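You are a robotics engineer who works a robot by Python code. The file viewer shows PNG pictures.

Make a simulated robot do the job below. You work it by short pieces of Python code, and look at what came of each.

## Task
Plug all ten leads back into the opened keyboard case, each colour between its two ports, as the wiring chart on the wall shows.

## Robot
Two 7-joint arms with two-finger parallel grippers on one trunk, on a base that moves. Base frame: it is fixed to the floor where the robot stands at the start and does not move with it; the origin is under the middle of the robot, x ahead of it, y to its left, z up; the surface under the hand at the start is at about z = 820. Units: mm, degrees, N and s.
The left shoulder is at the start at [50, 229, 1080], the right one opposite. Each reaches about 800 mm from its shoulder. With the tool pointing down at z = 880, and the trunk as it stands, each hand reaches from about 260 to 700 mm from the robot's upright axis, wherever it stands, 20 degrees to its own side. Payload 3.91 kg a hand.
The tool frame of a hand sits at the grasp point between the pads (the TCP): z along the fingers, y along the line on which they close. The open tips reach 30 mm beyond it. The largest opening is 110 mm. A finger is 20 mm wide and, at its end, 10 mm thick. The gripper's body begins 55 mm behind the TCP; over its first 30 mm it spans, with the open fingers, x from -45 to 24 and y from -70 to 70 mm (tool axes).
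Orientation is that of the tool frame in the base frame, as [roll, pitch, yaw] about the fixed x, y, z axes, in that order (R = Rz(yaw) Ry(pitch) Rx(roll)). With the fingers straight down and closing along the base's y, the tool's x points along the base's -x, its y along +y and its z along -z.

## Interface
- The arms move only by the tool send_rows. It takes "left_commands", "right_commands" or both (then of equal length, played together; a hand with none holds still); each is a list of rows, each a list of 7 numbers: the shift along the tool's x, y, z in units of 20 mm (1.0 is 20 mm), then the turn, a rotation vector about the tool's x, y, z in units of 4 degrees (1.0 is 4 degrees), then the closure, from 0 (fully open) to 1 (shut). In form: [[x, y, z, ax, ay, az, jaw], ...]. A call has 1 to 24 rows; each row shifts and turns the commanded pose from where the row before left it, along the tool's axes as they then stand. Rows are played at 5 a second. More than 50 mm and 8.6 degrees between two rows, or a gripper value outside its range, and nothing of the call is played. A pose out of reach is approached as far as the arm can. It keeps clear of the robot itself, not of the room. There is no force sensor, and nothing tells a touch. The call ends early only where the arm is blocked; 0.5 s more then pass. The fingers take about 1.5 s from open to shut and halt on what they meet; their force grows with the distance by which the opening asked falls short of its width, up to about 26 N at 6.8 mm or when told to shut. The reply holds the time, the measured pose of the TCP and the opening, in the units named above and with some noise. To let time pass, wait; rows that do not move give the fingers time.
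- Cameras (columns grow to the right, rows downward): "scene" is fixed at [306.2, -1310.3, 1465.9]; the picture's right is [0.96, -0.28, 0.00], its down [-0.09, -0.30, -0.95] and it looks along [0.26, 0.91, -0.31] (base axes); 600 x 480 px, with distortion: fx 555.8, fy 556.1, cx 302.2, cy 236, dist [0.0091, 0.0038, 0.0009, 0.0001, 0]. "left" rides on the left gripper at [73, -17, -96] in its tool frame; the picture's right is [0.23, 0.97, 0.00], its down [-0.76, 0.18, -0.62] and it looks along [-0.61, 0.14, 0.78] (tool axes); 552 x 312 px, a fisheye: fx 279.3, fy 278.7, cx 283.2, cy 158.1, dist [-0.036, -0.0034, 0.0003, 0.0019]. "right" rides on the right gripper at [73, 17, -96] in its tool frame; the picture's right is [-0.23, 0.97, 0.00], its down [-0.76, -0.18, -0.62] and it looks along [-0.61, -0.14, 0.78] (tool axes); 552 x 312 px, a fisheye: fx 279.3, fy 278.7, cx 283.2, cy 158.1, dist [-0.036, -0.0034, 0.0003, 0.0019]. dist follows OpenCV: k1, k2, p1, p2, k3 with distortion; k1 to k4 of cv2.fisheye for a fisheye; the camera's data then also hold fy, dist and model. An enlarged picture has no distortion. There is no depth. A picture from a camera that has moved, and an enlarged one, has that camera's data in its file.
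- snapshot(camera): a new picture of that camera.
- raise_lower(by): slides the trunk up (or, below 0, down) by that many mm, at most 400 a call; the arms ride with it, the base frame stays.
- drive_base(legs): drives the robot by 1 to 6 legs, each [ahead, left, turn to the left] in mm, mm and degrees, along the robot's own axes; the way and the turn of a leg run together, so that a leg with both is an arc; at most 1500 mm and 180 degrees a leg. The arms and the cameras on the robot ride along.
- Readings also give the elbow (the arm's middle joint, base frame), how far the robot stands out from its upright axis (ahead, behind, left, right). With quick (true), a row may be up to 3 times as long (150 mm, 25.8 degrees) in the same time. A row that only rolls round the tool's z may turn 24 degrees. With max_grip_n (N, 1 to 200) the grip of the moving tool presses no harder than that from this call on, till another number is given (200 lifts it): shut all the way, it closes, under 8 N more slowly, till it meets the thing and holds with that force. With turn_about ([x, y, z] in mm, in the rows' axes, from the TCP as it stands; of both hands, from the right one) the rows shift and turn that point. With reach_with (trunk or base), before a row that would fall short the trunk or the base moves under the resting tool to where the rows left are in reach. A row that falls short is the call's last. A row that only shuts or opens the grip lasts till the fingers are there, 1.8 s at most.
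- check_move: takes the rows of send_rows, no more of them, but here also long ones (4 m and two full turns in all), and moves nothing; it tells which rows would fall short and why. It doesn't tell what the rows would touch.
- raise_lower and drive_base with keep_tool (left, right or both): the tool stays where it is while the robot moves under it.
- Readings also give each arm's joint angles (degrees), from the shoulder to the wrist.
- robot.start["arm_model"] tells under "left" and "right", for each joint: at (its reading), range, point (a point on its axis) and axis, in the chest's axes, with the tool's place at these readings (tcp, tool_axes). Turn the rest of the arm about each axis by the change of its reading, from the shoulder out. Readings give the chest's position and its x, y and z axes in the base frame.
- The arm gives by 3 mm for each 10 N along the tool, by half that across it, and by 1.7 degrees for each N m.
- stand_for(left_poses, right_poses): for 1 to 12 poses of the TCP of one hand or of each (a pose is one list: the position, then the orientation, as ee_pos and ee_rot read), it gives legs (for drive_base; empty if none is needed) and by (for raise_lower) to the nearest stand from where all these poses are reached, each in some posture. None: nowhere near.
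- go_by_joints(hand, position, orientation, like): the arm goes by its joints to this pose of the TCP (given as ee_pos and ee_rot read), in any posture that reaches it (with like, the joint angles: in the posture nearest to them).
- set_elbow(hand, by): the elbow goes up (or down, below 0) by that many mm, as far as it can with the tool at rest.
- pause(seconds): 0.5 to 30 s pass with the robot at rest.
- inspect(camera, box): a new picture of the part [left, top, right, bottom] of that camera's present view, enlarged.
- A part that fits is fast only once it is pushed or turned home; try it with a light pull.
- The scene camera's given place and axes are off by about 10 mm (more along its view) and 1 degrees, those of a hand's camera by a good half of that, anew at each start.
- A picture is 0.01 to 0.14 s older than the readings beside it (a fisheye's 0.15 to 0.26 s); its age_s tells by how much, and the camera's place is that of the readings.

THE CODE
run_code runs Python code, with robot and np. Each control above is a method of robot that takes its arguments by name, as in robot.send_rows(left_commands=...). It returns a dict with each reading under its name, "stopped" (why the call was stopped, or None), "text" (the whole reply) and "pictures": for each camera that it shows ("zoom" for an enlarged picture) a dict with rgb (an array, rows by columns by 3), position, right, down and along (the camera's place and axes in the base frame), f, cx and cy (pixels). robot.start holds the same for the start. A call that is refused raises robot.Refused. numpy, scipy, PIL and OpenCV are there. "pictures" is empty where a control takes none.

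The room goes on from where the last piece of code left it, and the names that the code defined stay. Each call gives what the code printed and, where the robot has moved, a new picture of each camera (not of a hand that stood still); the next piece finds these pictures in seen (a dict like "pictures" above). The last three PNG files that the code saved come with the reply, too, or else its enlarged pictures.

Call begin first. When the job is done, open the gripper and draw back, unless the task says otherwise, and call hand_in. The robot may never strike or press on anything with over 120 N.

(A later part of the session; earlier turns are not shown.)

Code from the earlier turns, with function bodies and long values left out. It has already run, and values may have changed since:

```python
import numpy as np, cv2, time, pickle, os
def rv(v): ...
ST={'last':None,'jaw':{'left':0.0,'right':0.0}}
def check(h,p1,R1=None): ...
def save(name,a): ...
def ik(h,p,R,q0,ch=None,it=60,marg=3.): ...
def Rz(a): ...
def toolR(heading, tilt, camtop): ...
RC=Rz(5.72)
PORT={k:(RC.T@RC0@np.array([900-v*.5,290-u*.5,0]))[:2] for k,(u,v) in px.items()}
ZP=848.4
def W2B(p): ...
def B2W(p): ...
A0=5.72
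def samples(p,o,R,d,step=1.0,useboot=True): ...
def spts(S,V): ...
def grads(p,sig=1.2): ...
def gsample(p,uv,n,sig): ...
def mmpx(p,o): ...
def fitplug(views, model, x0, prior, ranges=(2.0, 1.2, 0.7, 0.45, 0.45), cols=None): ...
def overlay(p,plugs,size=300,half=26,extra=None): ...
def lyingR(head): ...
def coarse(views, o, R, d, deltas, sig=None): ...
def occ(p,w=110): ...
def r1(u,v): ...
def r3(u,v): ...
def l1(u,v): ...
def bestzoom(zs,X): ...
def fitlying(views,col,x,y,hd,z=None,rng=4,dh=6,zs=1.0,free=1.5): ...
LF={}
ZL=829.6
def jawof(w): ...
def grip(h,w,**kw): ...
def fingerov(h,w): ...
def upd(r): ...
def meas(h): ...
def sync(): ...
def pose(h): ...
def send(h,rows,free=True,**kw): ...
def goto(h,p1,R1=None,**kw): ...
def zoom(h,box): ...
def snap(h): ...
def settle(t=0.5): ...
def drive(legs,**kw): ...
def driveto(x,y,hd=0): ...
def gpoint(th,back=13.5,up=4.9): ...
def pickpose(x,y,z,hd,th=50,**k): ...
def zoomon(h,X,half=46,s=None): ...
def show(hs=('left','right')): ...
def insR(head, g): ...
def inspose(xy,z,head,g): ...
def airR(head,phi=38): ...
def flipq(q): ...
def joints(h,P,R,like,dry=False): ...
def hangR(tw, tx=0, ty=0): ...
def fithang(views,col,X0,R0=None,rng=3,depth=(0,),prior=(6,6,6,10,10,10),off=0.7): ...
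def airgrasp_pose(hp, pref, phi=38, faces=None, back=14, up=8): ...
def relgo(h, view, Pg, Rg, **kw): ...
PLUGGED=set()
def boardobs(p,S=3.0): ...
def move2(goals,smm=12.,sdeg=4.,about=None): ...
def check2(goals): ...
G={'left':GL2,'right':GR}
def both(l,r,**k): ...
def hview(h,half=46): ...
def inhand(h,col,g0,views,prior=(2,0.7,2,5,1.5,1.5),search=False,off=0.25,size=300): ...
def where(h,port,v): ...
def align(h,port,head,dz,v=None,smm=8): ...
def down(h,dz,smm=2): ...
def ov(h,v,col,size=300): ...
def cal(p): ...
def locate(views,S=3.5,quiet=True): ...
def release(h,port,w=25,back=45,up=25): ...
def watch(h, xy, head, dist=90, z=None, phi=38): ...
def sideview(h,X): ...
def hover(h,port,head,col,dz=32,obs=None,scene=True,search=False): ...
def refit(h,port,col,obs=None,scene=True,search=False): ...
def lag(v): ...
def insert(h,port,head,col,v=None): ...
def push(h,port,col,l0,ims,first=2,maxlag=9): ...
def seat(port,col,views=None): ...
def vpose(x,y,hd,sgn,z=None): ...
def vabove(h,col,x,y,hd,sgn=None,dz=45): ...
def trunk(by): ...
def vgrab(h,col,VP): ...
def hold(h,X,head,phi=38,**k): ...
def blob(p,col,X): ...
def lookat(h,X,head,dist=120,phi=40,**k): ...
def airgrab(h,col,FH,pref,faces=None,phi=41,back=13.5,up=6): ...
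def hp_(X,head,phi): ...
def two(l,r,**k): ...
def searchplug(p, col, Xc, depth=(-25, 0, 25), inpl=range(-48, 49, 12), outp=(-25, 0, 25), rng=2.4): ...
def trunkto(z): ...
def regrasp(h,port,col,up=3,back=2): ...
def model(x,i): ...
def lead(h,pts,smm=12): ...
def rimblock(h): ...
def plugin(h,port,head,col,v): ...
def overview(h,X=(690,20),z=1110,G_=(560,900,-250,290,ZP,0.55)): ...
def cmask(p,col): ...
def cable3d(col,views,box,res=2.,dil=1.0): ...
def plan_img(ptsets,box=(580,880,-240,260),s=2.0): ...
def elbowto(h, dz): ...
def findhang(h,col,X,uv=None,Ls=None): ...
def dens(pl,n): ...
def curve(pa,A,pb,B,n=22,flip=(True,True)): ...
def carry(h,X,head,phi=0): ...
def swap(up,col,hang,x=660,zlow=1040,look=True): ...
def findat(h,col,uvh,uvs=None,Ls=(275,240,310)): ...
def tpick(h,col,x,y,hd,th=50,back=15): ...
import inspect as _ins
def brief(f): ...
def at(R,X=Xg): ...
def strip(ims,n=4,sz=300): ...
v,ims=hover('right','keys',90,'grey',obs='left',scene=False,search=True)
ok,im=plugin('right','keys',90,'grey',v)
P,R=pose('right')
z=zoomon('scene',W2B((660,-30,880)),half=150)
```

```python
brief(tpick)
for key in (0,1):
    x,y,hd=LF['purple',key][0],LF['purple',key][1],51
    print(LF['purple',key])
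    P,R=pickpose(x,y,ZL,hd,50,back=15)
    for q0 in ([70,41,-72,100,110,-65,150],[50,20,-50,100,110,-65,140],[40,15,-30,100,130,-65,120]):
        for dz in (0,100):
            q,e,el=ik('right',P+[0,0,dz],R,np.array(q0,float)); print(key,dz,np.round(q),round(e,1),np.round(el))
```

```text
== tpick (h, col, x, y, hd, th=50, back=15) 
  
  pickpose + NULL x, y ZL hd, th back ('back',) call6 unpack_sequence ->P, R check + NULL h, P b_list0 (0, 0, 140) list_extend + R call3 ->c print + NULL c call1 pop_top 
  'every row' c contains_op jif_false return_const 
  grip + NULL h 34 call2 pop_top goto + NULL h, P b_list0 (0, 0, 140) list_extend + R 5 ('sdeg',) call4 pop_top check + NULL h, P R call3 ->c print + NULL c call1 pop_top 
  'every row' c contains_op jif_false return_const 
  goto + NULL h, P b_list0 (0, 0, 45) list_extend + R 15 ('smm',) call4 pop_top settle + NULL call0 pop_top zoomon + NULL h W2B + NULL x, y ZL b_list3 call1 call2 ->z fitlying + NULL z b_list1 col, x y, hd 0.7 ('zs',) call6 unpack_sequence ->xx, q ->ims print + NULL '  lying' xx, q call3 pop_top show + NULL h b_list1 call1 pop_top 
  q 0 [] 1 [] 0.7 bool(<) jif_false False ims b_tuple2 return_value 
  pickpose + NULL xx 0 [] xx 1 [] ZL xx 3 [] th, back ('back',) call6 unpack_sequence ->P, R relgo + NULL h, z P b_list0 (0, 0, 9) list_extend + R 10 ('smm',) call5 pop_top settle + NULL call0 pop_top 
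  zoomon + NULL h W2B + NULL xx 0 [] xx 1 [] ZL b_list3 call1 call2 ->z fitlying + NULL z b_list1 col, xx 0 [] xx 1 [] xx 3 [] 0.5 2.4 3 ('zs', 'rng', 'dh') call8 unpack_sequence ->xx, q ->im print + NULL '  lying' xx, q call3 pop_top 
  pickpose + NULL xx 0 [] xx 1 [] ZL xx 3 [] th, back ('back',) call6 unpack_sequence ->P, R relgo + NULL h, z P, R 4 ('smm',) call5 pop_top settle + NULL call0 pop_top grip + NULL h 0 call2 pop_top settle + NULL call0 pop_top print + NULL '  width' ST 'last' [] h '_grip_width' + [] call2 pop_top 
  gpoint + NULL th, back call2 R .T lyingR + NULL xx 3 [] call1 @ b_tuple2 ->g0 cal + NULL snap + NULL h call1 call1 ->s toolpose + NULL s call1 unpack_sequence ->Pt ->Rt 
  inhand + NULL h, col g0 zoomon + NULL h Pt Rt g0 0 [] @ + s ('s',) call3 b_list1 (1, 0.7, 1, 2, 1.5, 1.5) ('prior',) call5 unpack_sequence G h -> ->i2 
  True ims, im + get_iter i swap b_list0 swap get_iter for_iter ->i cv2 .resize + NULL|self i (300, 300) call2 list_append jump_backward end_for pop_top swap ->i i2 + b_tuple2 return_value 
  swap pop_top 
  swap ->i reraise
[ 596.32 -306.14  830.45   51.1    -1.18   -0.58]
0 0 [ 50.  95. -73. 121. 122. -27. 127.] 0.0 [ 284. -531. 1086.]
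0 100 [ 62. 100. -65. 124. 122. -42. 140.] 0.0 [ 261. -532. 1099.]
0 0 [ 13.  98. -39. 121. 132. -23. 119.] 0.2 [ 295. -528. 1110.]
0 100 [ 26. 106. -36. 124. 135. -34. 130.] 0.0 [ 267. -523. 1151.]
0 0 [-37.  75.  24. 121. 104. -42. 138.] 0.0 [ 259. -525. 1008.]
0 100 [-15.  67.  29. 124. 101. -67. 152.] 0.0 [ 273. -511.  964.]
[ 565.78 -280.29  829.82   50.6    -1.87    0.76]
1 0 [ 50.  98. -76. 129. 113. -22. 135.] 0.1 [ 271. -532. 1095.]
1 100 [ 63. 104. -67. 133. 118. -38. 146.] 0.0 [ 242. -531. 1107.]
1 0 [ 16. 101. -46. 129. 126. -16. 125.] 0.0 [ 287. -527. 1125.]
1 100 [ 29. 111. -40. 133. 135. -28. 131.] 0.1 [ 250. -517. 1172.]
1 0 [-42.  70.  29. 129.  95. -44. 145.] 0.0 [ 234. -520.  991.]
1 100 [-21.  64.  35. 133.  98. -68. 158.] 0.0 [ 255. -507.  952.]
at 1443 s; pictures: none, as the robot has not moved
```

```python
x,y,hd=596.3,-306.1,51.1
P,R=pickpose(x,y,ZL,hd,50,back=15)
for bx,by in ((80,-16),(30,-16),(30,40),(-20,20)):
    off=W2B((180-bx,-16-by,0))-W2B((0,0,0))
    for dz in (0,140):
        q,e,el=ik('right',P+off+[0,0,dz],R,np.array([70,45,-72,80,115,-60,130],float)); print(bx,by,dz,np.round(q),round(e,1),np.round(el))
print(ST['last']['stands out'])
```

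```text
80 -16 0 [ 57.  77. -70. 101. 116. -38. 133.] 0.3 [ 361. -511. 1035.]
80 -16 140 [ 75.  79. -66. 104. 114. -55. 147.] 0.0 [ 360. -514. 1064.]
30 -16 0 [ 60.  69. -70.  90. 115. -43. 131.] 0.0 [ 400. -490. 1017.]
30 -16 140 [ 77.  70. -67.  92. 113. -58. 145.] 0.1 [ 404. -494. 1057.]
30 40 0 [ 58.  71. -67.  82. 123. -49. 120.] 0.3 [ 391. -495. 1019.]
30 40 140 [ 76.  72. -65.  85. 118. -63. 135.] 0.0 [ 394. -499. 1057.]
-20 20 0 [ 63.  60. -67.  71. 119. -52. 121.] 0.1 [ 436. -464. 1005.]
-20 20 140 [ 79.  62. -66.  74. 115. -65. 135.] 0.1 [ 441. -469. 1053.]
[472.0, 295.0, 585.0, 447.0]
at 1443 s; pictures: none, as the robot has not moved
```

```python
P,R=pose('left'); goto('left',P+W2B((40,30,100)),R,smm=15)
P,R=pose('right'); goto('right',P+W2B((40,-60,70)),R,smm=15)
driveto(30,10,0); settle(); show()
R1=airR(80,15); P1=W2B((570,-260,1020))
print(check('right',P1,R1)[:200]); goto('right',P1,R1)
for a in (60,120,180):
    Ra=R1@rv([0,0,a]); print(check('right',P1,Ra)[:100]); goto('right',P1,Ra,sdeg=8)
show(['right'])
```

```text
base W [31.85 12.99] hd 0.3 stopped None
   left W [ 433.81  243.28 1083.  ] tilt 28 head -55 w 70.0 q [98.7, 67.7, -65.4, 116.6, 109.7, -89.1, -0.7] elbW [ 214.98  517.85 1109.5 ]
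   right W [ 489.86  -48.97 1052.5 ] tilt 34 head 90 w 80.6 q [93.9, 38.0, -71.4, 98.0, 111.9, -79.9, -26.9] elbW [ 341.06 -395.66 1103.7 ]
every row is in reach
every row is in reach
every row is in reach
every row is in reach
   right W [ 568.51 -261.06 1020.2 ] tilt 15 head 79 w 80.6 q [103.2, 48.6, -86.5, 77.6, 107.1, -94.7, 132.3] elbW [ 299.41 -437.22 1125.5 ]
at 1458 s; pictures: scene, right, left
```

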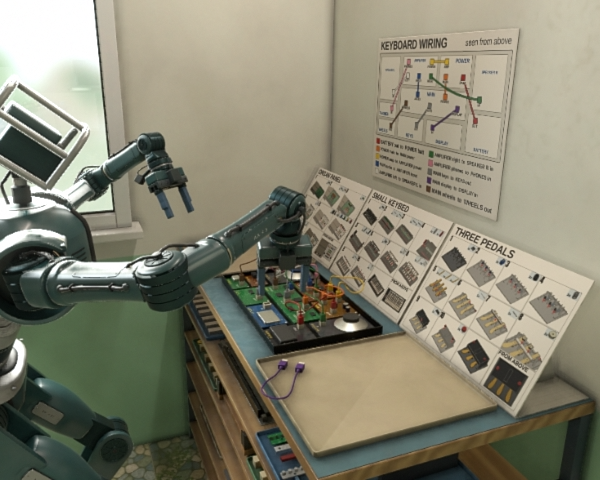

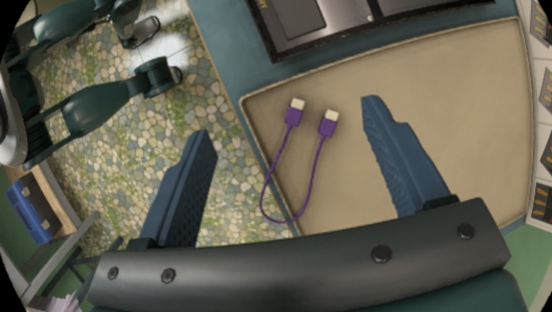

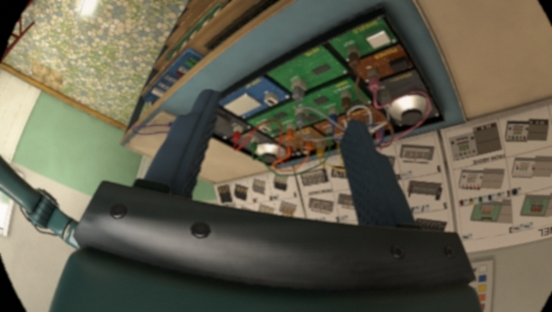

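```python
z=zoomon('right',W2B((596.3,-306.1,ZL)))
xx,q,ims=fitlying([z],'purple',596.3,-306.1,51.1,zs=0.7)
print(xx,q)
if q[0][1]>0.7:
    ok,ims=tpick('right','purple',xx[0],xx[1],xx[3])
    print(ok)
save('a',strip(ims)); show()
```

```text
[ 595.82 -305.58  829.79   49.59    1.36    0.66] [(123, 0.93)]
every row is in reach
every row is in reach
  lying [ 595.47 -305.16  830.29   51.23    0.91    0.75] [(124, 0.94)]
   right W [ 576.65 -330.32  896.7 ] tilt 50 head 49 w 33.9 q [71.4, 73.2, -77.4, 90.6, 119.6, -45.1, 131.6] elbW [ 187.94 -508.66 1049.4 ]
  lying [ 595.34 -305.59  829.79   51.17    0.58    1.54] [(123, 0.94)]
  width 15.7
  in hand right [ 3.41 -0.09 37.74] tilt 39.4 side -0.7 [(64, 0.94)] sd [0.27 0.09 0.52 0.73 0.66 0.64]
True
   left W [ 433.81  243.28 1083.  ] tilt 28 head -55 w 70.0 q [96.5, 67.0, -62.2, 116.3, 109.3, -90.5, -0.3] elbW [ 217.35  517.41 1103.3 ]
   right W [ 576.4 -330.8  853.1] tilt 50 head 52 w 15.7 q [65.7, 70.7, -77.1, 86.5, 123.5, -43.4, 123.0] elbW [ 198.27 -505.88 1028.  ]
at 1468 s; pictures: scene, right, a.png
```

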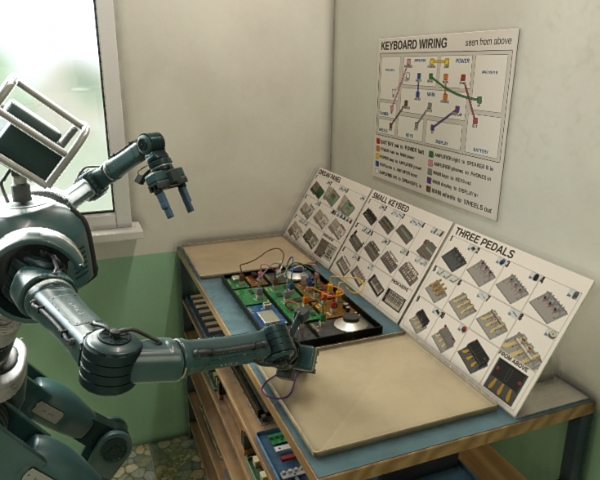

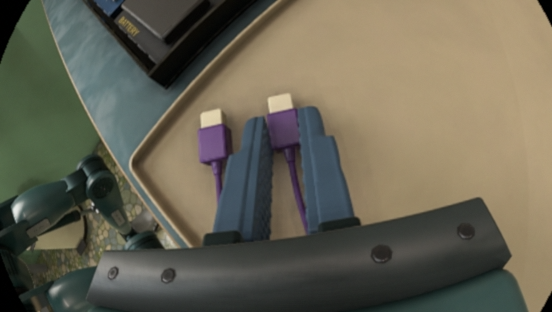

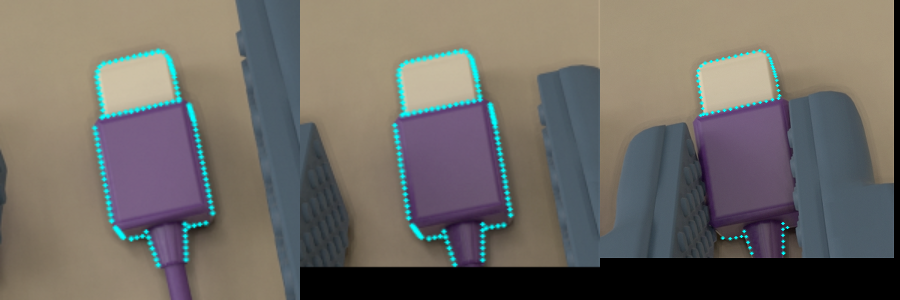

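```python
P,R=pose('right')
for tgt in [(588,-325,890),(625,-320,950),(635,-320,1040)]:
    c=check('right',W2B(tgt),R); print(c[:120])
    if 'every row' not in c: break
    goto('right',W2B(tgt),R,smm=10)
settle(); show(['right'])
save('a',zoomon('scene',W2B((600,-320,920)),half=170)['rgb'])
trunkto(1250); settle(); show()
```

```text
every row is in reach
every row is in reach
every row is in reach
   right W [ 635.32 -321.52 1038.3 ] tilt 50 head 51 w 15.7 q [90.9, 60.3, -75.0, 73.2, 117.4, -65.6, 138.7] elbW [ 254.57 -478.56 1082.3 ]
  chest z 1252.7 None
   left W [ 433.66  241.78 1256.7 ] tilt 28 head -55 w 70.0 q [95.6, 67.1, -61.6, 116.6, 108.9, -90.4, -0.2] elbW [ 215.24  520.44 1278.  ]
   right W [ 634.52 -321.44 1212.8 ] tilt 50 head 51 w 15.7 q [88.9, 60.2, -72.6, 73.5, 116.2, -65.9, 139.0] elbW [ 258.87 -479.79 1255.8 ]
at 1478 s; pictures: scene, right, left, a.png
```

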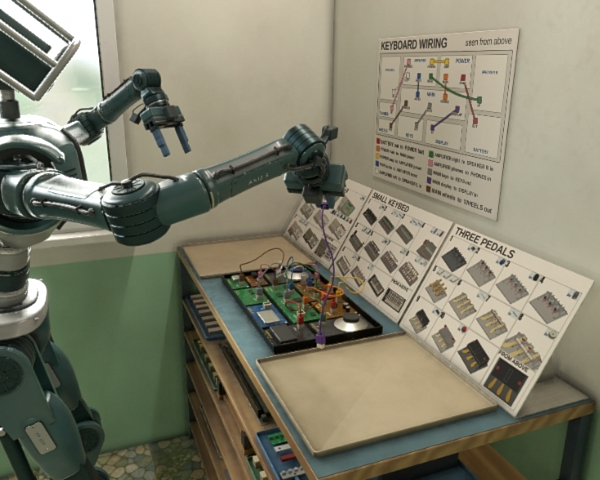

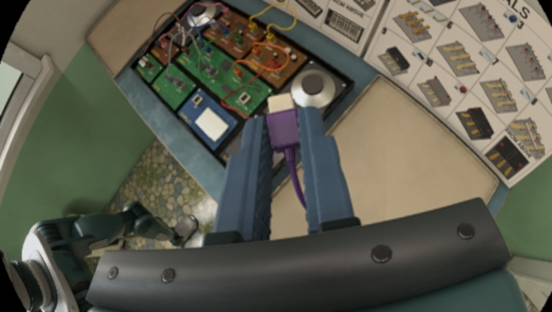

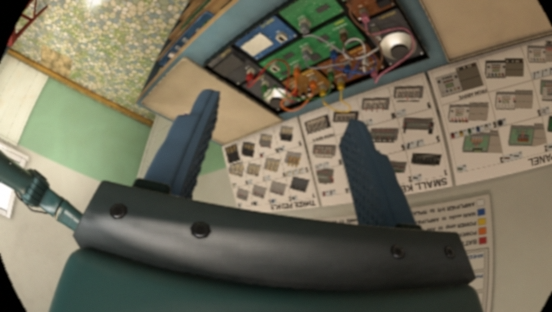

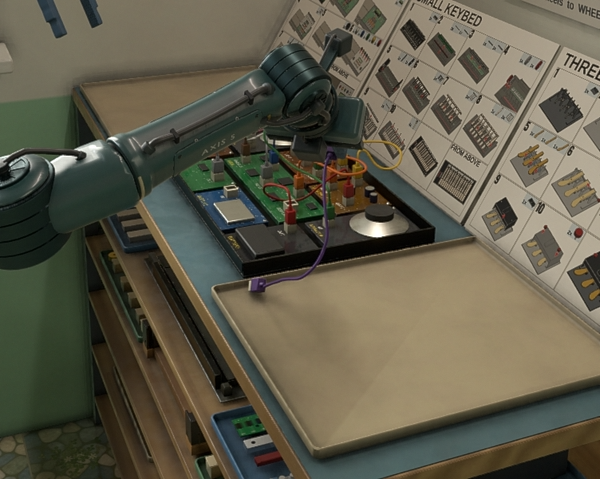

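```python
g=G['right'][0]
Xg=W2B((620,-330,1195))
at=lambda R:Xg-R@g
R1=toolR(A0+80,12,True); Rf=insR(90,G['right'])
c=check('right',at(R1),R1); print(c[:300])
if 'every row' in c:
    goto('right',at(R1),R1,smm=10,sdeg=4,about=g)
    for a in (60,120,180):
        Ra=R1@rv([0,0,-a]); c=check('right',at(Ra),Ra)
        if 'every row' not in c: print(c); break
        goto('right',at(Ra),Ra,smm=12,sdeg=5,about=g)
    else:
        goto('right',at(Rf),Rf,smm=12,sdeg=4,about=g)
settle(1); show()
```

```text
every row is in reach
   left W [ 433.96  241.75 1256.8 ] tilt 28 head -55 w 70.0 q [95.9, 66.9, -61.5, 116.3, 109.1, -90.8, -0.2] elbW [ 218.88  515.65 1274.3 ]
   right W [ 621.7  -350.11 1228.  ] tilt 39 head 92 w 15.9 q [99.4, 33.6, -70.3, 19.6, 109.8, -112.7, -91.7] elbW [ 347.3  -374.58 1300.6 ]
at 1495 s; pictures: scene, right
```

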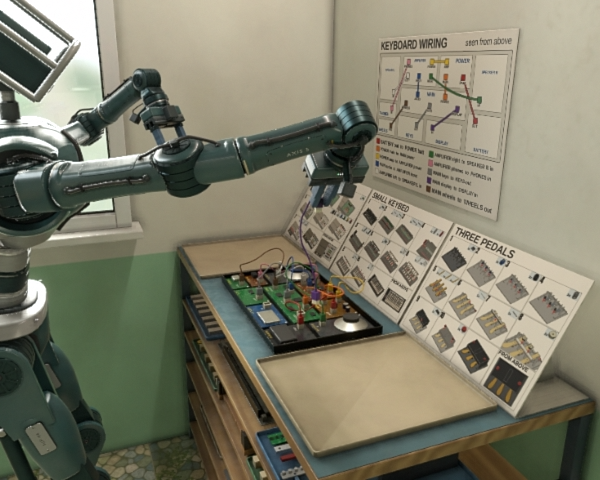

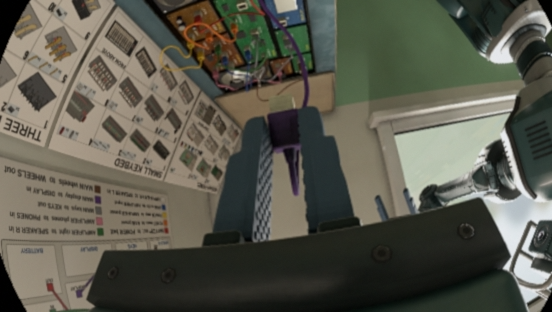

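```python
print(lead('right',[(560,-270,1230,90),(500,-170,1290,90)],smm=12))
driveto(180,-55,0); settle(); show()
print(lead('right',[(645,-165,1295,90)]))
Xh=(640,-135,1085)
print(lookat('left',Xh,-55,140))
grip('left',80)
settle(4); show()
FH=findhang('left','purple',W2B(Xh))
if FH: 
    print(B2W(FH[0][0]),RC.T@FH[0][1]); save('a',strip(FH[2],sz=400))
```

```text
True
  base W [176.76 -56.4 ] hd 0.5 stopped None
   left W [ 577.48  177.63 1257.4 ] tilt 28 head -55 w 70.0 q [96.3, 67.0, -62.1, 116.4, 109.2, -90.4, -0.3] elbW [ 361.12  452.76 1275.9 ]
   right W [ 645.58 -256.22 1320.7 ] tilt 39 head 92 w 15.9 q [100.5, 49.9, -64.3, 83.7, 125.3, -97.7, -41.8] elbW [ 440.14 -507.19 1297.9 ]
True
True
   left W [ 546.83   -0.91 1132.6 ] tilt 40 head -55 w 79.9 q [79.4, 48.4, -74.1, 136.7, 69.3, -66.7, 34.4] elbW [ 442.35  392.77 1223.8 ]
   right W [ 647.28 -186.04 1325.5 ] tilt 40 head 91 w 16.1 q [100.1, 42.7, -64.3, 86.6, 122.5, -91.4, -34.1] elbW [ 466.63 -482.51 1308.2 ]
  hang [ 658.56 -130.2  1067.86] axis [-0.02  0.01 -1.  ] twist 128.2 [(112, 0.88)] sd [1.22 1.13 0.57 0.87 0.94 0.45]
[ 658.56 -130.2  1067.86] [[-0.62  0.79 -0.02]
 [ 0.79  0.62  0.01]
 [ 0.02 -0.01 -1.  ]]
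at 1510 s; pictures: scene, right, left, a.png
```

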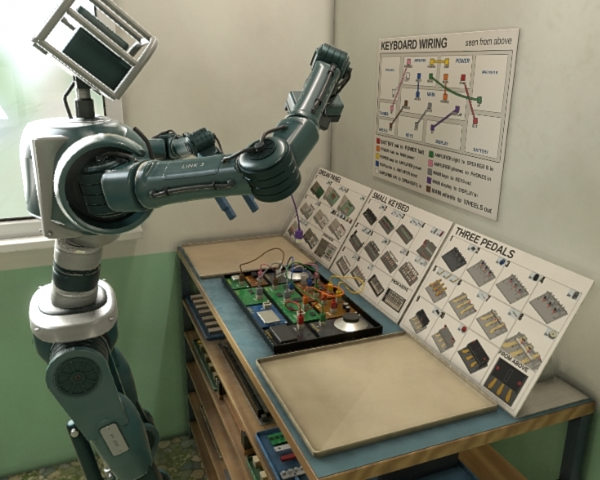

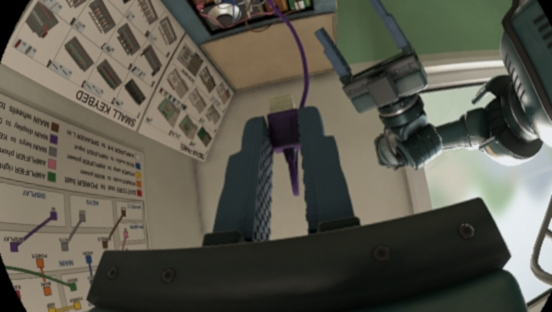

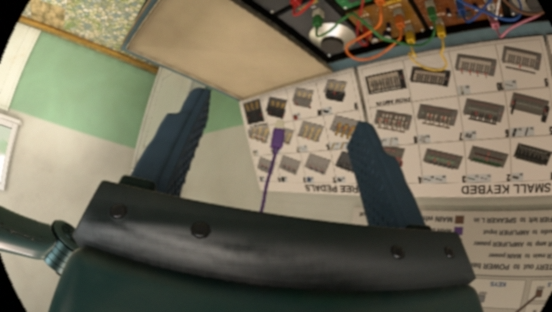

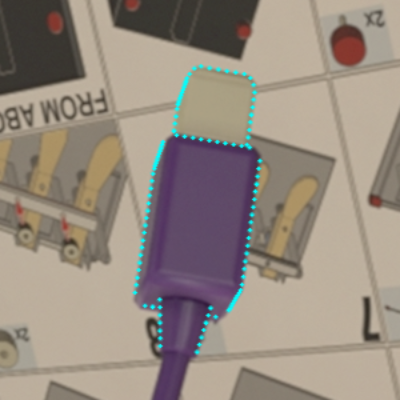

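```python
ok,ims=airgrab('left','purple',FH,-52,faces=0,back=15.5)
print(ok); save('a',strip(ims)); show()
```

```text
heading -52 faces 0
  hang [ 660.27 -130.11 1067.77] axis [-0.02  0.   -1.  ] twist 127.7 [(123, 0.91)] sd [0.64 0.56 0.28 0.71 0.78 0.41]
  hang [ 660.51 -130.18 1067.74] axis [-0.01  0.   -1.  ] twist 127.7 [(123, 0.91)] sd [0.63 0.54 0.28 0.71 0.77 0.41]
  hang [ 660.5  -130.22 1067.96] axis [-0.01 -0.   -1.  ] twist 127.6 [(119, 0.94)] sd [0.44 0.37 0.24 0.64 0.71 0.39]
  rest along -1.0 side 1.3 up -0.1 turn [ 0.15 -0.17  0.04]
  width 11.4
  in hand left [ 5.31  0.28 36.82] tilt 39.6 side -0.2 [(48, 0.96)] sd [0.49 0.17 1.16 1.14 0.62 0.59]
True
   left W [ 648.39 -115.8  1100.3 ] tilt 41 head -53 w 11.4 q [77.5, 22.3, -78.6, 106.8, 60.4, -64.3, 33.1] elbW [ 511.8   274.46 1196.3 ]
   right W [ 647.28 -186.04 1325.5 ] tilt 40 head 91 w 16.1 q [100.1, 42.7, -64.3, 86.6, 122.5, -91.4, -34.1] elbW [ 466.63 -482.51 1308.2 ]
at 1519 s; pictures: scene, left, a.png
```

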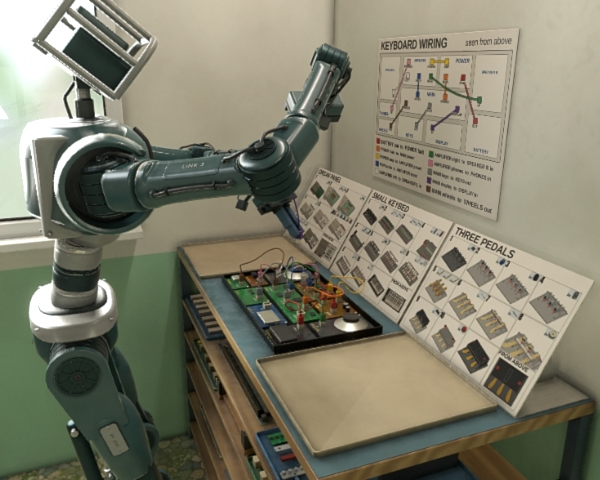

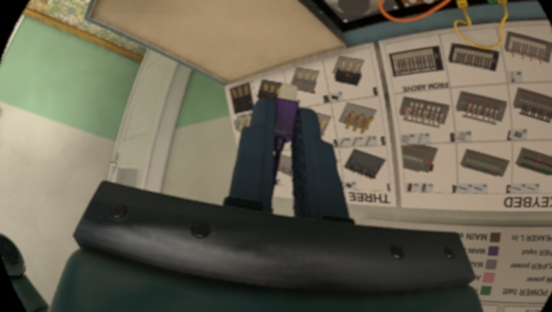

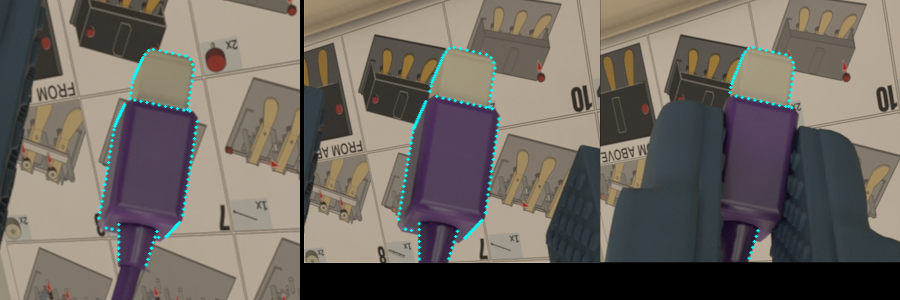

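```python
ok=both((660,-90,1110,-35),(650,-200,1250,85),smm=12)
ok=ok and both((645,-78,1150,0),(660,-225,1185,66),smm=12)
print(ok); show()
if ok:
    trunkto(1075); settle()
    ok=both((625,-78,935,0),(660,-225,985,66),smm=10); settle(); show()
    X=W2B((*PORT['main_display'],ZP+25))
    save('a',np.hstack([zoomon('left',X,half=110)['rgb'],zoomon('right',X,half=110)['rgb']]))
```

```text
True
   left W [ 626.85  -77.96 1181.6 ] tilt 40 head 0 w 11.4 q [93.1, 11.2, -78.2, 110.1, 56.6, -104.1, 90.0] elbW [ 534.33  215.42 1270.1 ]
   right W [ 652.62 -245.07 1215.8 ] tilt 39 head 68 w 16.1 q [89.5, 61.0, -68.1, 106.2, 109.4, -73.6, -18.9] elbW [ 400.81 -546.67 1255.8 ]
  chest z 1074.9 None
   left W [605.5  -79.44 965.7 ] tilt 40 head 0 w 11.4 q [91.9, 11.3, -84.3, 115.0, 54.8, -102.2, 97.0] elbW [ 533.97  214.85 1087.3 ]
   right W [ 652.05 -243.8  1016.5 ] tilt 39 head 68 w 16.1 q [86.7, 61.7, -69.1, 107.6, 107.7, -70.7, -19.8] elbW [ 393.64 -549.07 1072.4 ]
at 1528 s; pictures: scene, right, left, a.png
```

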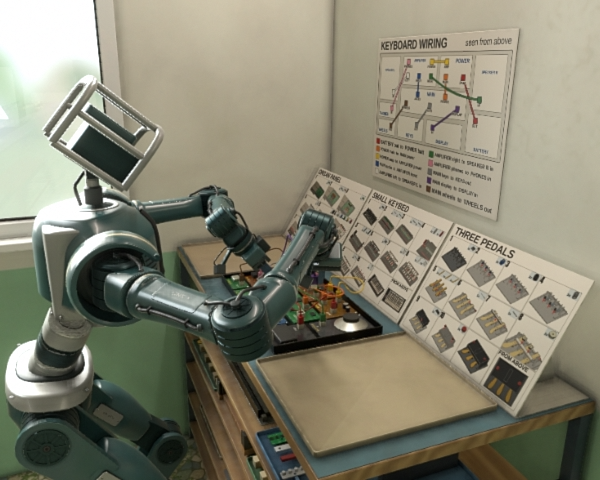

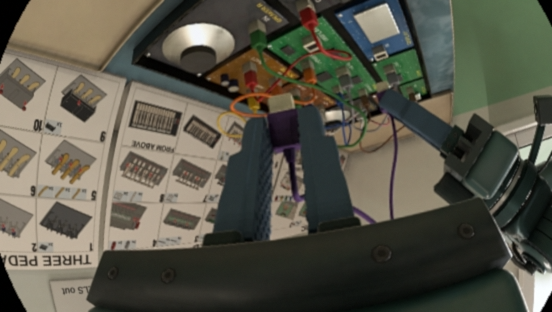

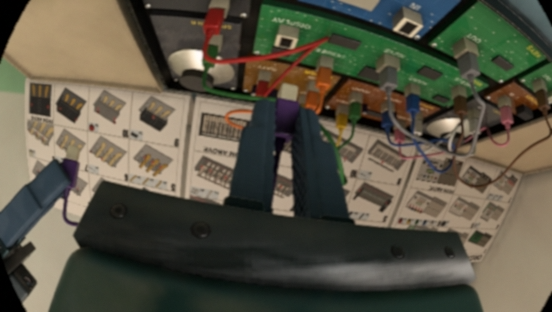

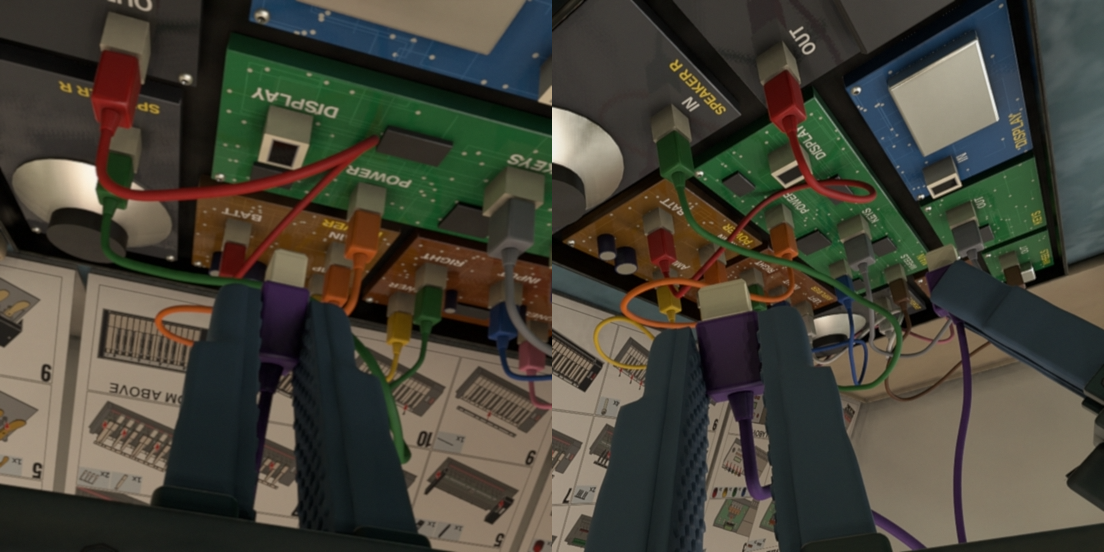

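```python
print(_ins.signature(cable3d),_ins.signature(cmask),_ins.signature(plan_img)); brief(cable3d)
print({k:np.round(v,0) for k,v in PORT.items()})
```

```text
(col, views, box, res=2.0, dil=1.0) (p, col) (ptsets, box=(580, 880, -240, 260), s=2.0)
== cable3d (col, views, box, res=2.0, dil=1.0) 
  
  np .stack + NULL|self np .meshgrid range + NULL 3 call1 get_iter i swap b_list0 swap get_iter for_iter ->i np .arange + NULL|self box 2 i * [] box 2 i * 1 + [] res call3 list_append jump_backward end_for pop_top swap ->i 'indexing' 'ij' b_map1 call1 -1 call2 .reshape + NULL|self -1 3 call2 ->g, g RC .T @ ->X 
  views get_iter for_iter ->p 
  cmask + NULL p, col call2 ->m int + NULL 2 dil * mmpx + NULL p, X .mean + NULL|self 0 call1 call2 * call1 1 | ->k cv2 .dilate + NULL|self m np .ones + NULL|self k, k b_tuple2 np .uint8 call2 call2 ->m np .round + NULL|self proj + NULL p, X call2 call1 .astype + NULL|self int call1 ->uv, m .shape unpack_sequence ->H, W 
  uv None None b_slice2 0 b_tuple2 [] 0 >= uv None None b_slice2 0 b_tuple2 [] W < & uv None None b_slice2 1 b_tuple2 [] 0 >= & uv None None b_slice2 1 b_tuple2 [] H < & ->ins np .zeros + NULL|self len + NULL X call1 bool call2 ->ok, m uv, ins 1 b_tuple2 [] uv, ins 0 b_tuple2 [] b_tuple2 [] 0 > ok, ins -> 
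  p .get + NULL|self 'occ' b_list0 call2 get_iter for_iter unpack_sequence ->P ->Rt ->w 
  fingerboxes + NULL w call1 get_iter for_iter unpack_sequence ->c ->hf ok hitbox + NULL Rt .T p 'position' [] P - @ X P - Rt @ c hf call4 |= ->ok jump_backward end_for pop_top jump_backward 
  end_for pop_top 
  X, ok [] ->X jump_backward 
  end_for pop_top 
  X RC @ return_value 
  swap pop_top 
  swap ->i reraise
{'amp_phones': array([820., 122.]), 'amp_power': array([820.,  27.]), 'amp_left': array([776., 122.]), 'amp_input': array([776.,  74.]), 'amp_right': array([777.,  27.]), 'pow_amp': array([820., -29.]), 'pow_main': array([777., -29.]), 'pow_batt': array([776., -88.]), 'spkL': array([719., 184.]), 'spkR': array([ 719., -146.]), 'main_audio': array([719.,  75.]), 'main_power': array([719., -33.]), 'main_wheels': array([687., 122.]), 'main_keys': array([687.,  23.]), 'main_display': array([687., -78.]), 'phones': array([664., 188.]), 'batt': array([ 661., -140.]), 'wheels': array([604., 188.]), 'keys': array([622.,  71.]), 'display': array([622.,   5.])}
at 1528 s; pictures: none, as the robot has not moved
```

```python
X=W2B((*PORT['main_display'],ZP+45))
vs=[sideview('left',X),sideview('right',X)]
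vl=dict(zoomon('left',X,half=120)); vr=dict(zoomon('right',X,half=120))
for a,b in zip((vl,vr),vs):
    print([k for k in b if k not in a], len(a.get('occ',[])))
    a['occ']=[]
for col in ('red','green'):
    pts=cable3d(col,[vl,vr],(600,790,-160,20,836,990))
    print(col,len(pts))
    for y in range(-140,0,12):
        s=pts[np.abs(pts[:,1]-y)<1.5]
        if len(s):
            from scipy.cluster.hierarchy import fclusterdata
            lab=fclusterdata(s,5,criterion='distance') if len(s)>1 else np.array([1])
            print('  y',y,[tuple(np.round(s[lab==k].mean(0)[[0,2]]).astype(int).tolist()) for k in np.unique(lab)])
```

```text
locate left n 103 in 96 shift W [0.68 1.38 0.54] [-0.   -0.03 -0.09] sd [0.09 0.1  0.12]
  locate right n 141 in 131 shift W [ 0.12  2.19 -0.68] [ 0.04 -0.01  0.04] sd [0.13 0.09 0.16]
[] 1
[] 1
red 4666
  y -140 [(662, 862)]
  y -128 [(656, 898)]
  y -116 [(660, 893)]
  y -104 [(684, 874), (654, 892)]
  y -92 [(774, 858), (724, 876), (736, 882), (657, 886), (692, 865)]
  y -80 [(661, 877), (693, 858), (781, 856), (731, 869), (744, 875)]
  y -68 [(785, 838), (728, 855), (675, 862)]
  y -56 [(685, 850)]
  y -44 [(678, 841)]
green 30123
  y -140 [(718, 893), (700, 872)]
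  y -128 [(715, 897), (689, 905), (660, 901), (664, 917), (642, 907)]
  y -116 [(711, 899), (661, 920), (601, 945), (616, 938), (643, 926), (631, 933)]
  y -104 [(700, 845), (656, 861), (603, 945), (637, 931), (671, 916), (705, 901)]
  y -92 [(685, 909), (645, 925), (633, 931), (604, 943), (608, 910), (703, 844), (657, 861), (676, 872)]
  y -80 [(689, 905), (659, 845), (677, 837), (710, 852), (602, 909), (623, 905), (659, 883), (695, 861)]
  y -68 [(660, 851), (686, 864), (603, 912), (623, 903), (606, 897), (624, 890)]
  y -56 [(623, 892), (604, 890), (603, 911), (717, 836), (728, 839), (670, 858), (658, 866), (692, 904)]
  y -44 [(667, 929), (605, 936), (661, 843), (662, 857), (675, 862), (626, 894), (605, 895)]
  y -32 [(663, 947), (607, 916), (658, 842), (617, 885), (709, 837), (669, 865)]
  y -20 [(679, 960), (618, 882), (675, 856), (669, 904), (677, 913), (667, 927)]
  y -8 [(705, 959), (610, 905), (690, 899), (655, 886), (626, 867), (668, 837), (679, 850)]
at 1528 s; pictures: 3000_zoom.png, 3002_zoom.png, 3004_zoom.png
```

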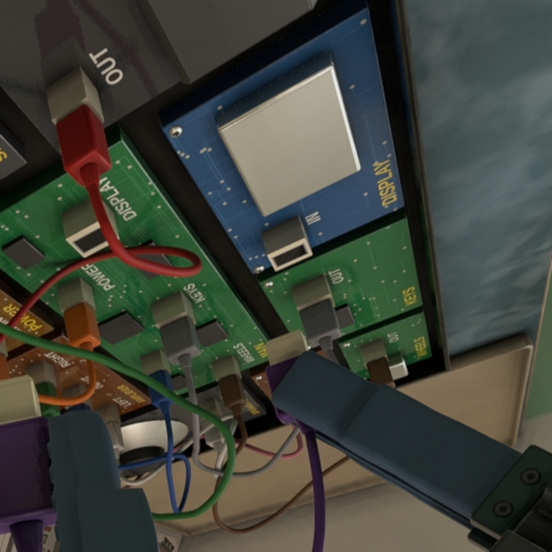

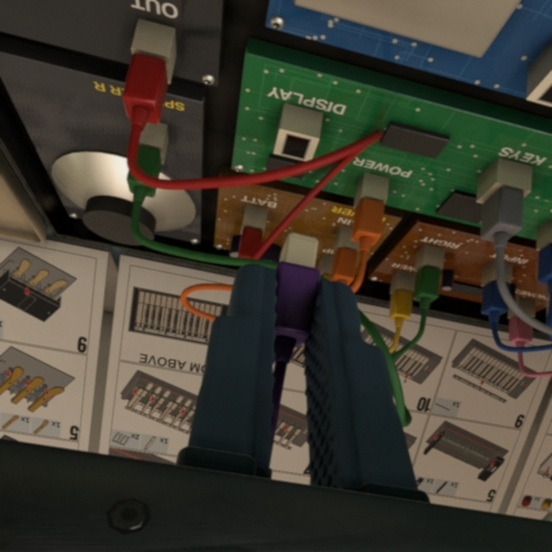

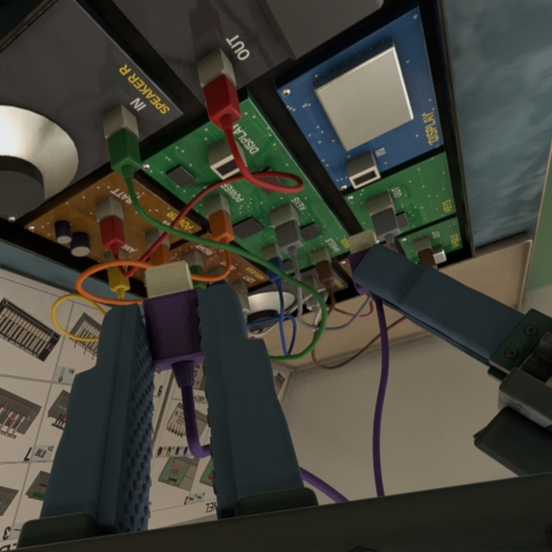

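```python
x,y=PORT['main_display']
ok=both((635,y,902,0),(680,-224,970,62),smm=8)
ok=ok and both((x+3,y,899,0),(690,-224,965,62),smm=6)
ok=ok and lead('left',[(x,y,ZP+30,0)],smm=6)
settle(); show()
if ok:
    v,ims=refit('left','main_display','purple',obs='right',scene=False,search=True)
    X=W2B((x,y,ZP+20))
    save('a',strip(ims+[zoomon('right',X,half=70)['rgb']],sz=400))
```

```text
left W [669.24 -79.2  910.  ] tilt 39 head -0 w 11.4 q [85.6, 12.4, -90.0, 103.8, 46.0, -90.6, 90.6] elbW [ 533.94  220.58 1055.7 ]
   right W [ 679.91 -242.57  996.  ] tilt 39 head 63 w 16.1 q [83.8, 59.2, -70.5, 104.1, 103.1, -67.3, -18.5] elbW [ 408.58 -543.33 1070.7 ]
  locate left n 51 in 44 shift W [ 0.01 -0.01  0.  ] [0. 0. 0.] sd [0.11 0.1  0.13]
  locate right n 127 in 111 shift W [0.33 1.   0.7 ] [0.01 0.01 0.06] sd [0.12 0.08 0.14]
  in hand left [ 5.75  0.28 36.17] tilt 40.8 side -0.5 [(48, 0.69), (61, 0.89)] sd [0.14 0.09 0.28 0.34 0.51 0.52]
  left vs main_display: shoulder [-0.12  0.4  30.51] tip [-0.34  0.32] lean [-1.21 -0.44] twist 0.0 | cmd-actual [-0.44 -0.53 -0.33]
at 1533 s; pictures: scene, right, left, a.png
```

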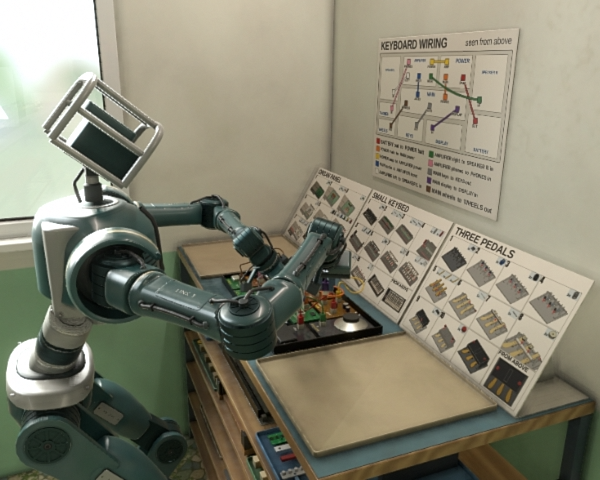

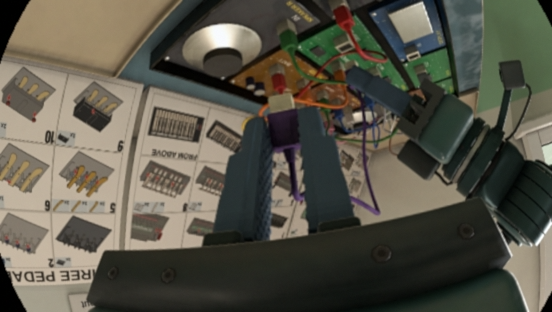

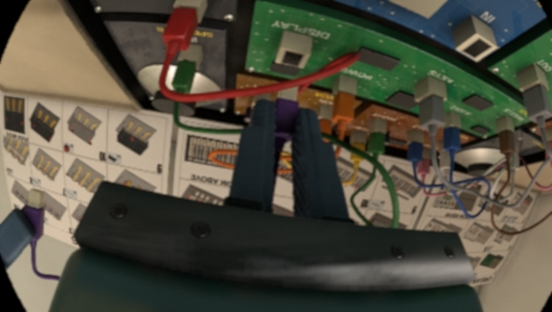

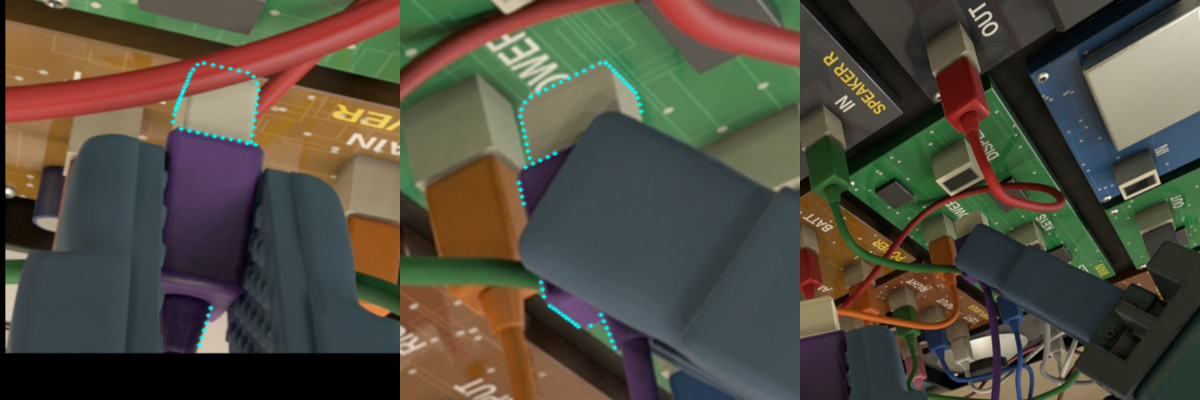

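```python
ok,im=plugin('left','main_display',0,'purple',v)
print(ok); save('a',strip(im))
```

```text
fingertip below shoulder by -1.9
  left vs main_display: shoulder [-0.82  0.24 14.61] tip [-0.84  0.24] lean [-0.11  0.01] twist 0.0 | cmd-actual [ 0.4  -0.67 -0.98]
  left vs main_display: shoulder [-0.66  0.38 13.2 ] tip [-0.67  0.39] lean [-0.08  0.02] twist 0.0 | cmd-actual [ 0.63 -0.9  -1.21]
  left vs main_display: shoulder [ 0.2  -0.08 13.17] tip [ 0.19 -0.07] lean [-0.09  0.02] twist 0.0 | cmd-actual [ 0.07 -0.63 -1.4 ]
  left vs main_display: shoulder [ 0.92 -0.03  8.95] tip [ 0.96 -0.03] lean [ 0.24 -0.02] twist 0.0 | cmd-actual [-0.46 -0.69 -4.24]
  left vs main_display: shoulder [-0.08 -0.01  1.3 ] tip [-0.01  0.  ] lean [0.36 0.09] twist 0.1 | cmd-actual [ 0.6  -0.62 -5.55]
  left vs main_display: shoulder [-0.09 -0.02  0.25] tip [-0.02 -0.  ] lean [0.4  0.08] twist 0.2 | cmd-actual [ 0.63 -0.61 -6.49]
  pull test:
  left vs main_display: shoulder [-0.   -0.    0.25] tip [-0.08  0.02] lean [-0.41  0.14] twist 0.1 | cmd-actual [ 0.1  -0.62  0.53]
True
at 1544 s; pictures: scene, left, a.png
```

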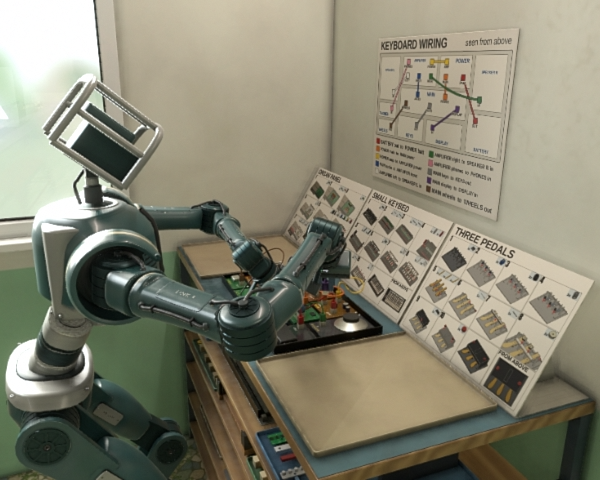

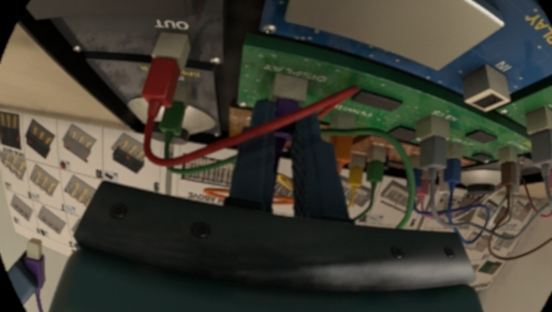

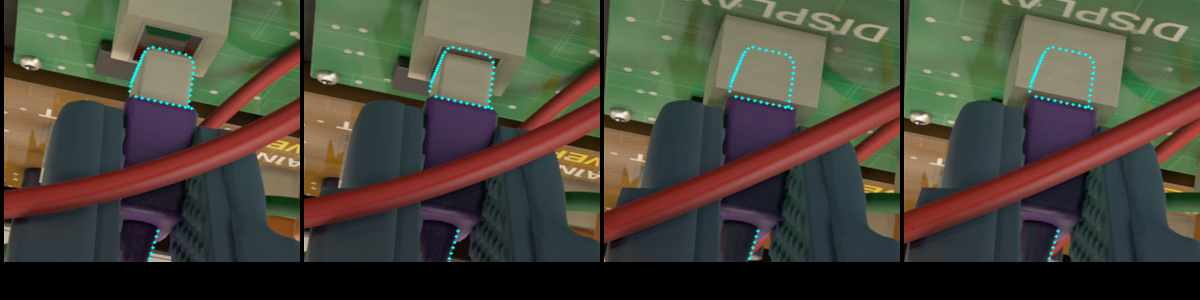

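```python
grip('left',23); settle()
P,R=pose('left')
goto('left',P-25*R[:,2],R,smm=5); goto('left',P-75*R[:,2],R,smm=10)
PLUGGED.add('main_display'); G.pop('left',None)
P,R=pose('left'); goto('left',P+W2B((-40,40,50)),R,smm=12)
grip('left',70)
for hd,dist,z,phi in [(-55,125,ZP+100,28),(-65,130,ZP+110,28)]:
    R=airR(hd,phi); P=W2B(np.r_[PORT['display'],z]-dist*Rz(hd)@[1,0,0.])-R@gpoint(52)
    c=check('left',P,R); print(hd,B2W(P),c[:150])
    if 'every row' in c:
        goto('left',P,R,smm=12); break
settle(); show()
```

```text
-55 [541.04 120.52 982.64] every row is in reach
   left W [541.8  118.39 983.  ] tilt 28 head -55 w 70.2 q [91.9, 67.9, -75.0, 133.7, 96.8, -74.1, 11.9] elbW [ 356.9   452.78 1085.8 ]
   right W [ 679.87 -242.97  996.  ] tilt 39 head 64 w 16.1 q [84.5, 59.1, -70.7, 104.0, 103.4, -67.6, -18.4] elbW [ 408.29 -539.18 1066.  ]
at 1555 s; pictures: scene, left
```

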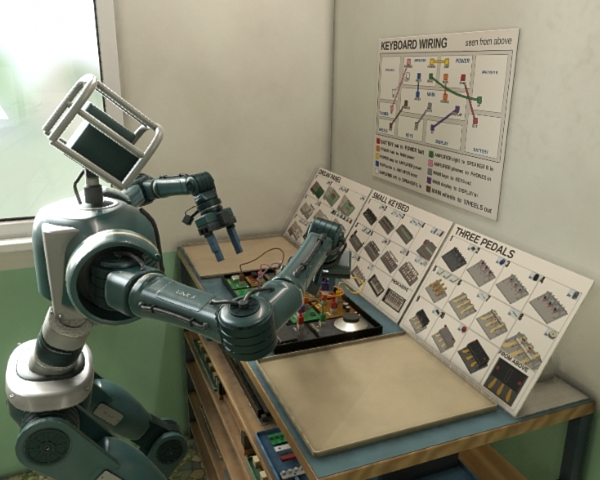

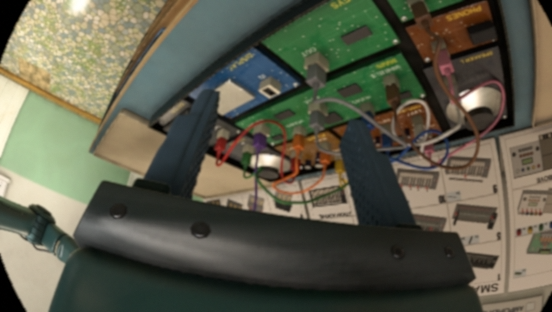

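```python
ok=lead('right',[(630,-190,975,75),(600,-90,975,90),(600,-5,965,90),(618,5,925,90)],smm=10)
settle(); show()
if ok:
    v,ims=hover('right','display',90,'purple',obs='left',scene=False,search=True)
    save('a',strip(ims,sz=400)); show()
```

```text
left W [541.79 118.29 983.1 ] tilt 28 head -55 w 70.2 q [95.8, 68.2, -79.0, 133.6, 97.7, -72.8, 11.8] elbW [ 352.08  453.77 1094.4 ]
   right W [620.82 -16.76 956.9 ] tilt 39 head 92 w 16.1 q [83.5, 27.7, -76.7, 100.2, 99.9, -64.1, -20.7] elbW [ 513.98 -410.17 1050.8 ]
  locate right n 58 in 55 shift W [ 0.02 -0.    0.02] [-0.  0.  0.] sd [0.09 0.06 0.1 ]
  locate left n 96 in 85 shift W [ 1.27 -0.63 -0.67] [-0.05 -0.04 -0.04] sd [0.1  0.11 0.16]
  in hand right [ 3.16 -0.07 38.27] tilt 39.5 side 0.1 [(65, 0.92), (99, 0.79)] sd [0.13 0.06 0.23 0.43 0.5  0.55]
  right vs display: shoulder [ 0.5   0.1  32.75] tip [0.37 0.07] lean [-0.74 -0.14] twist 0.4 | cmd-actual [-0.58  0.43 -1.32]
   left W [541.79 118.29 983.1 ] tilt 28 head -55 w 70.2 q [95.8, 68.2, -79.0, 133.6, 97.7, -72.8, 11.8] elbW [ 356.68  454.51 1091.1 ]
   right W [622.38 -16.21 910.9 ] tilt 39 head 92 w 16.1 q [78.7, 28.0, -78.8, 99.9, 96.1, -60.7, -22.9] elbW [ 511.   -411.78 1019.1 ]
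at 1565 s; pictures: scene, right, a.png
```

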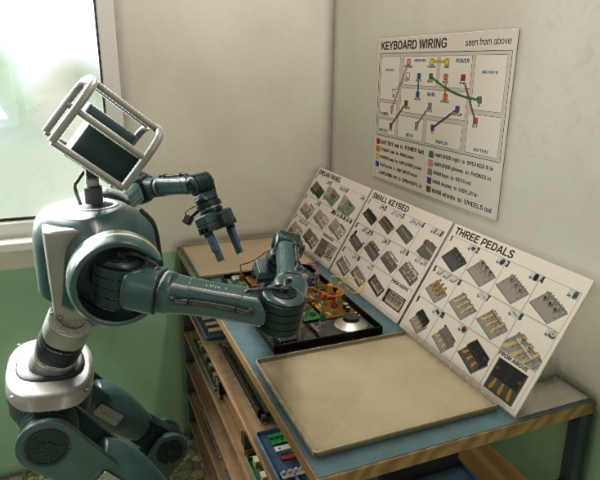

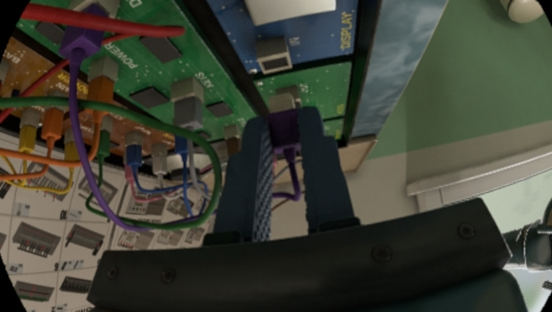

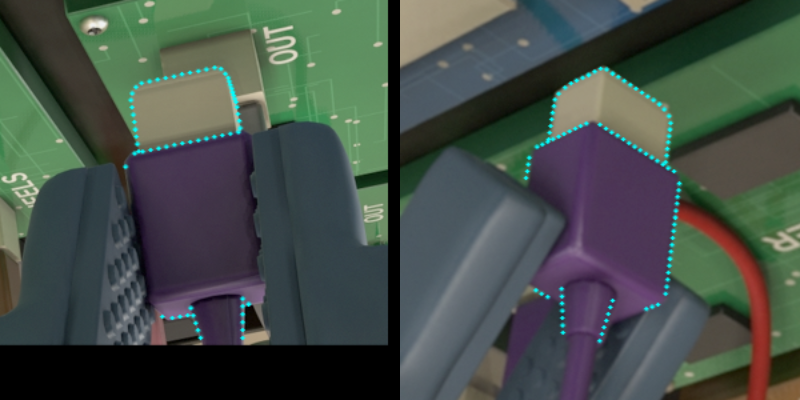

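```python
ok,im=plugin('right','display',90,'purple',v)
print(ok); save('a',strip(im))
```

```text
fingertip below shoulder by -2.9
  right vs display: shoulder [ 0.83 -0.05 14.5 ] tip [ 0.84 -0.03] lean [0.01 0.15] twist -0.1 | cmd-actual [-1.21  0.59 -1.77]
  right vs display: shoulder [-0.1   0.25 12.89] tip [-0.1   0.28] lean [-0.01  0.14] twist -0.1 | cmd-actual [-0.69  0.35 -1.6 ]
  right vs display: shoulder [-0.19  0.53  8.04] tip [-0.19  0.56] lean [0.01 0.15] twist -0.1 | cmd-actual [-0.57  0.08 -3.64]
  right vs display: shoulder [-0.13  0.46  4.48] tip [-0.1   0.54] lean [0.16 0.47] twist -0.1 | cmd-actual [-0.58  0.33 -8.95]
  right vs display: shoulder [0.2  0.41 1.57] tip [0.21 0.45] lean [0.06 0.22] twist -0.1 | cmd-actual [-0.96  0.23 -8.15]
  right vs display: shoulder [0.1  0.37 0.46] tip [0.13 0.43] lean [0.2  0.39] twist -0.2 | cmd-actual [-0.74  0.37 -8.97]
  pull test:
  right vs display: shoulder [0.12 0.4  0.56] tip [0.09 0.3 ] lean [-0.2  -0.54] twist -0.1 | cmd-actual [-1.   -0.17  0.15]
True
at 1576 s; pictures: scene, right, a.png
```

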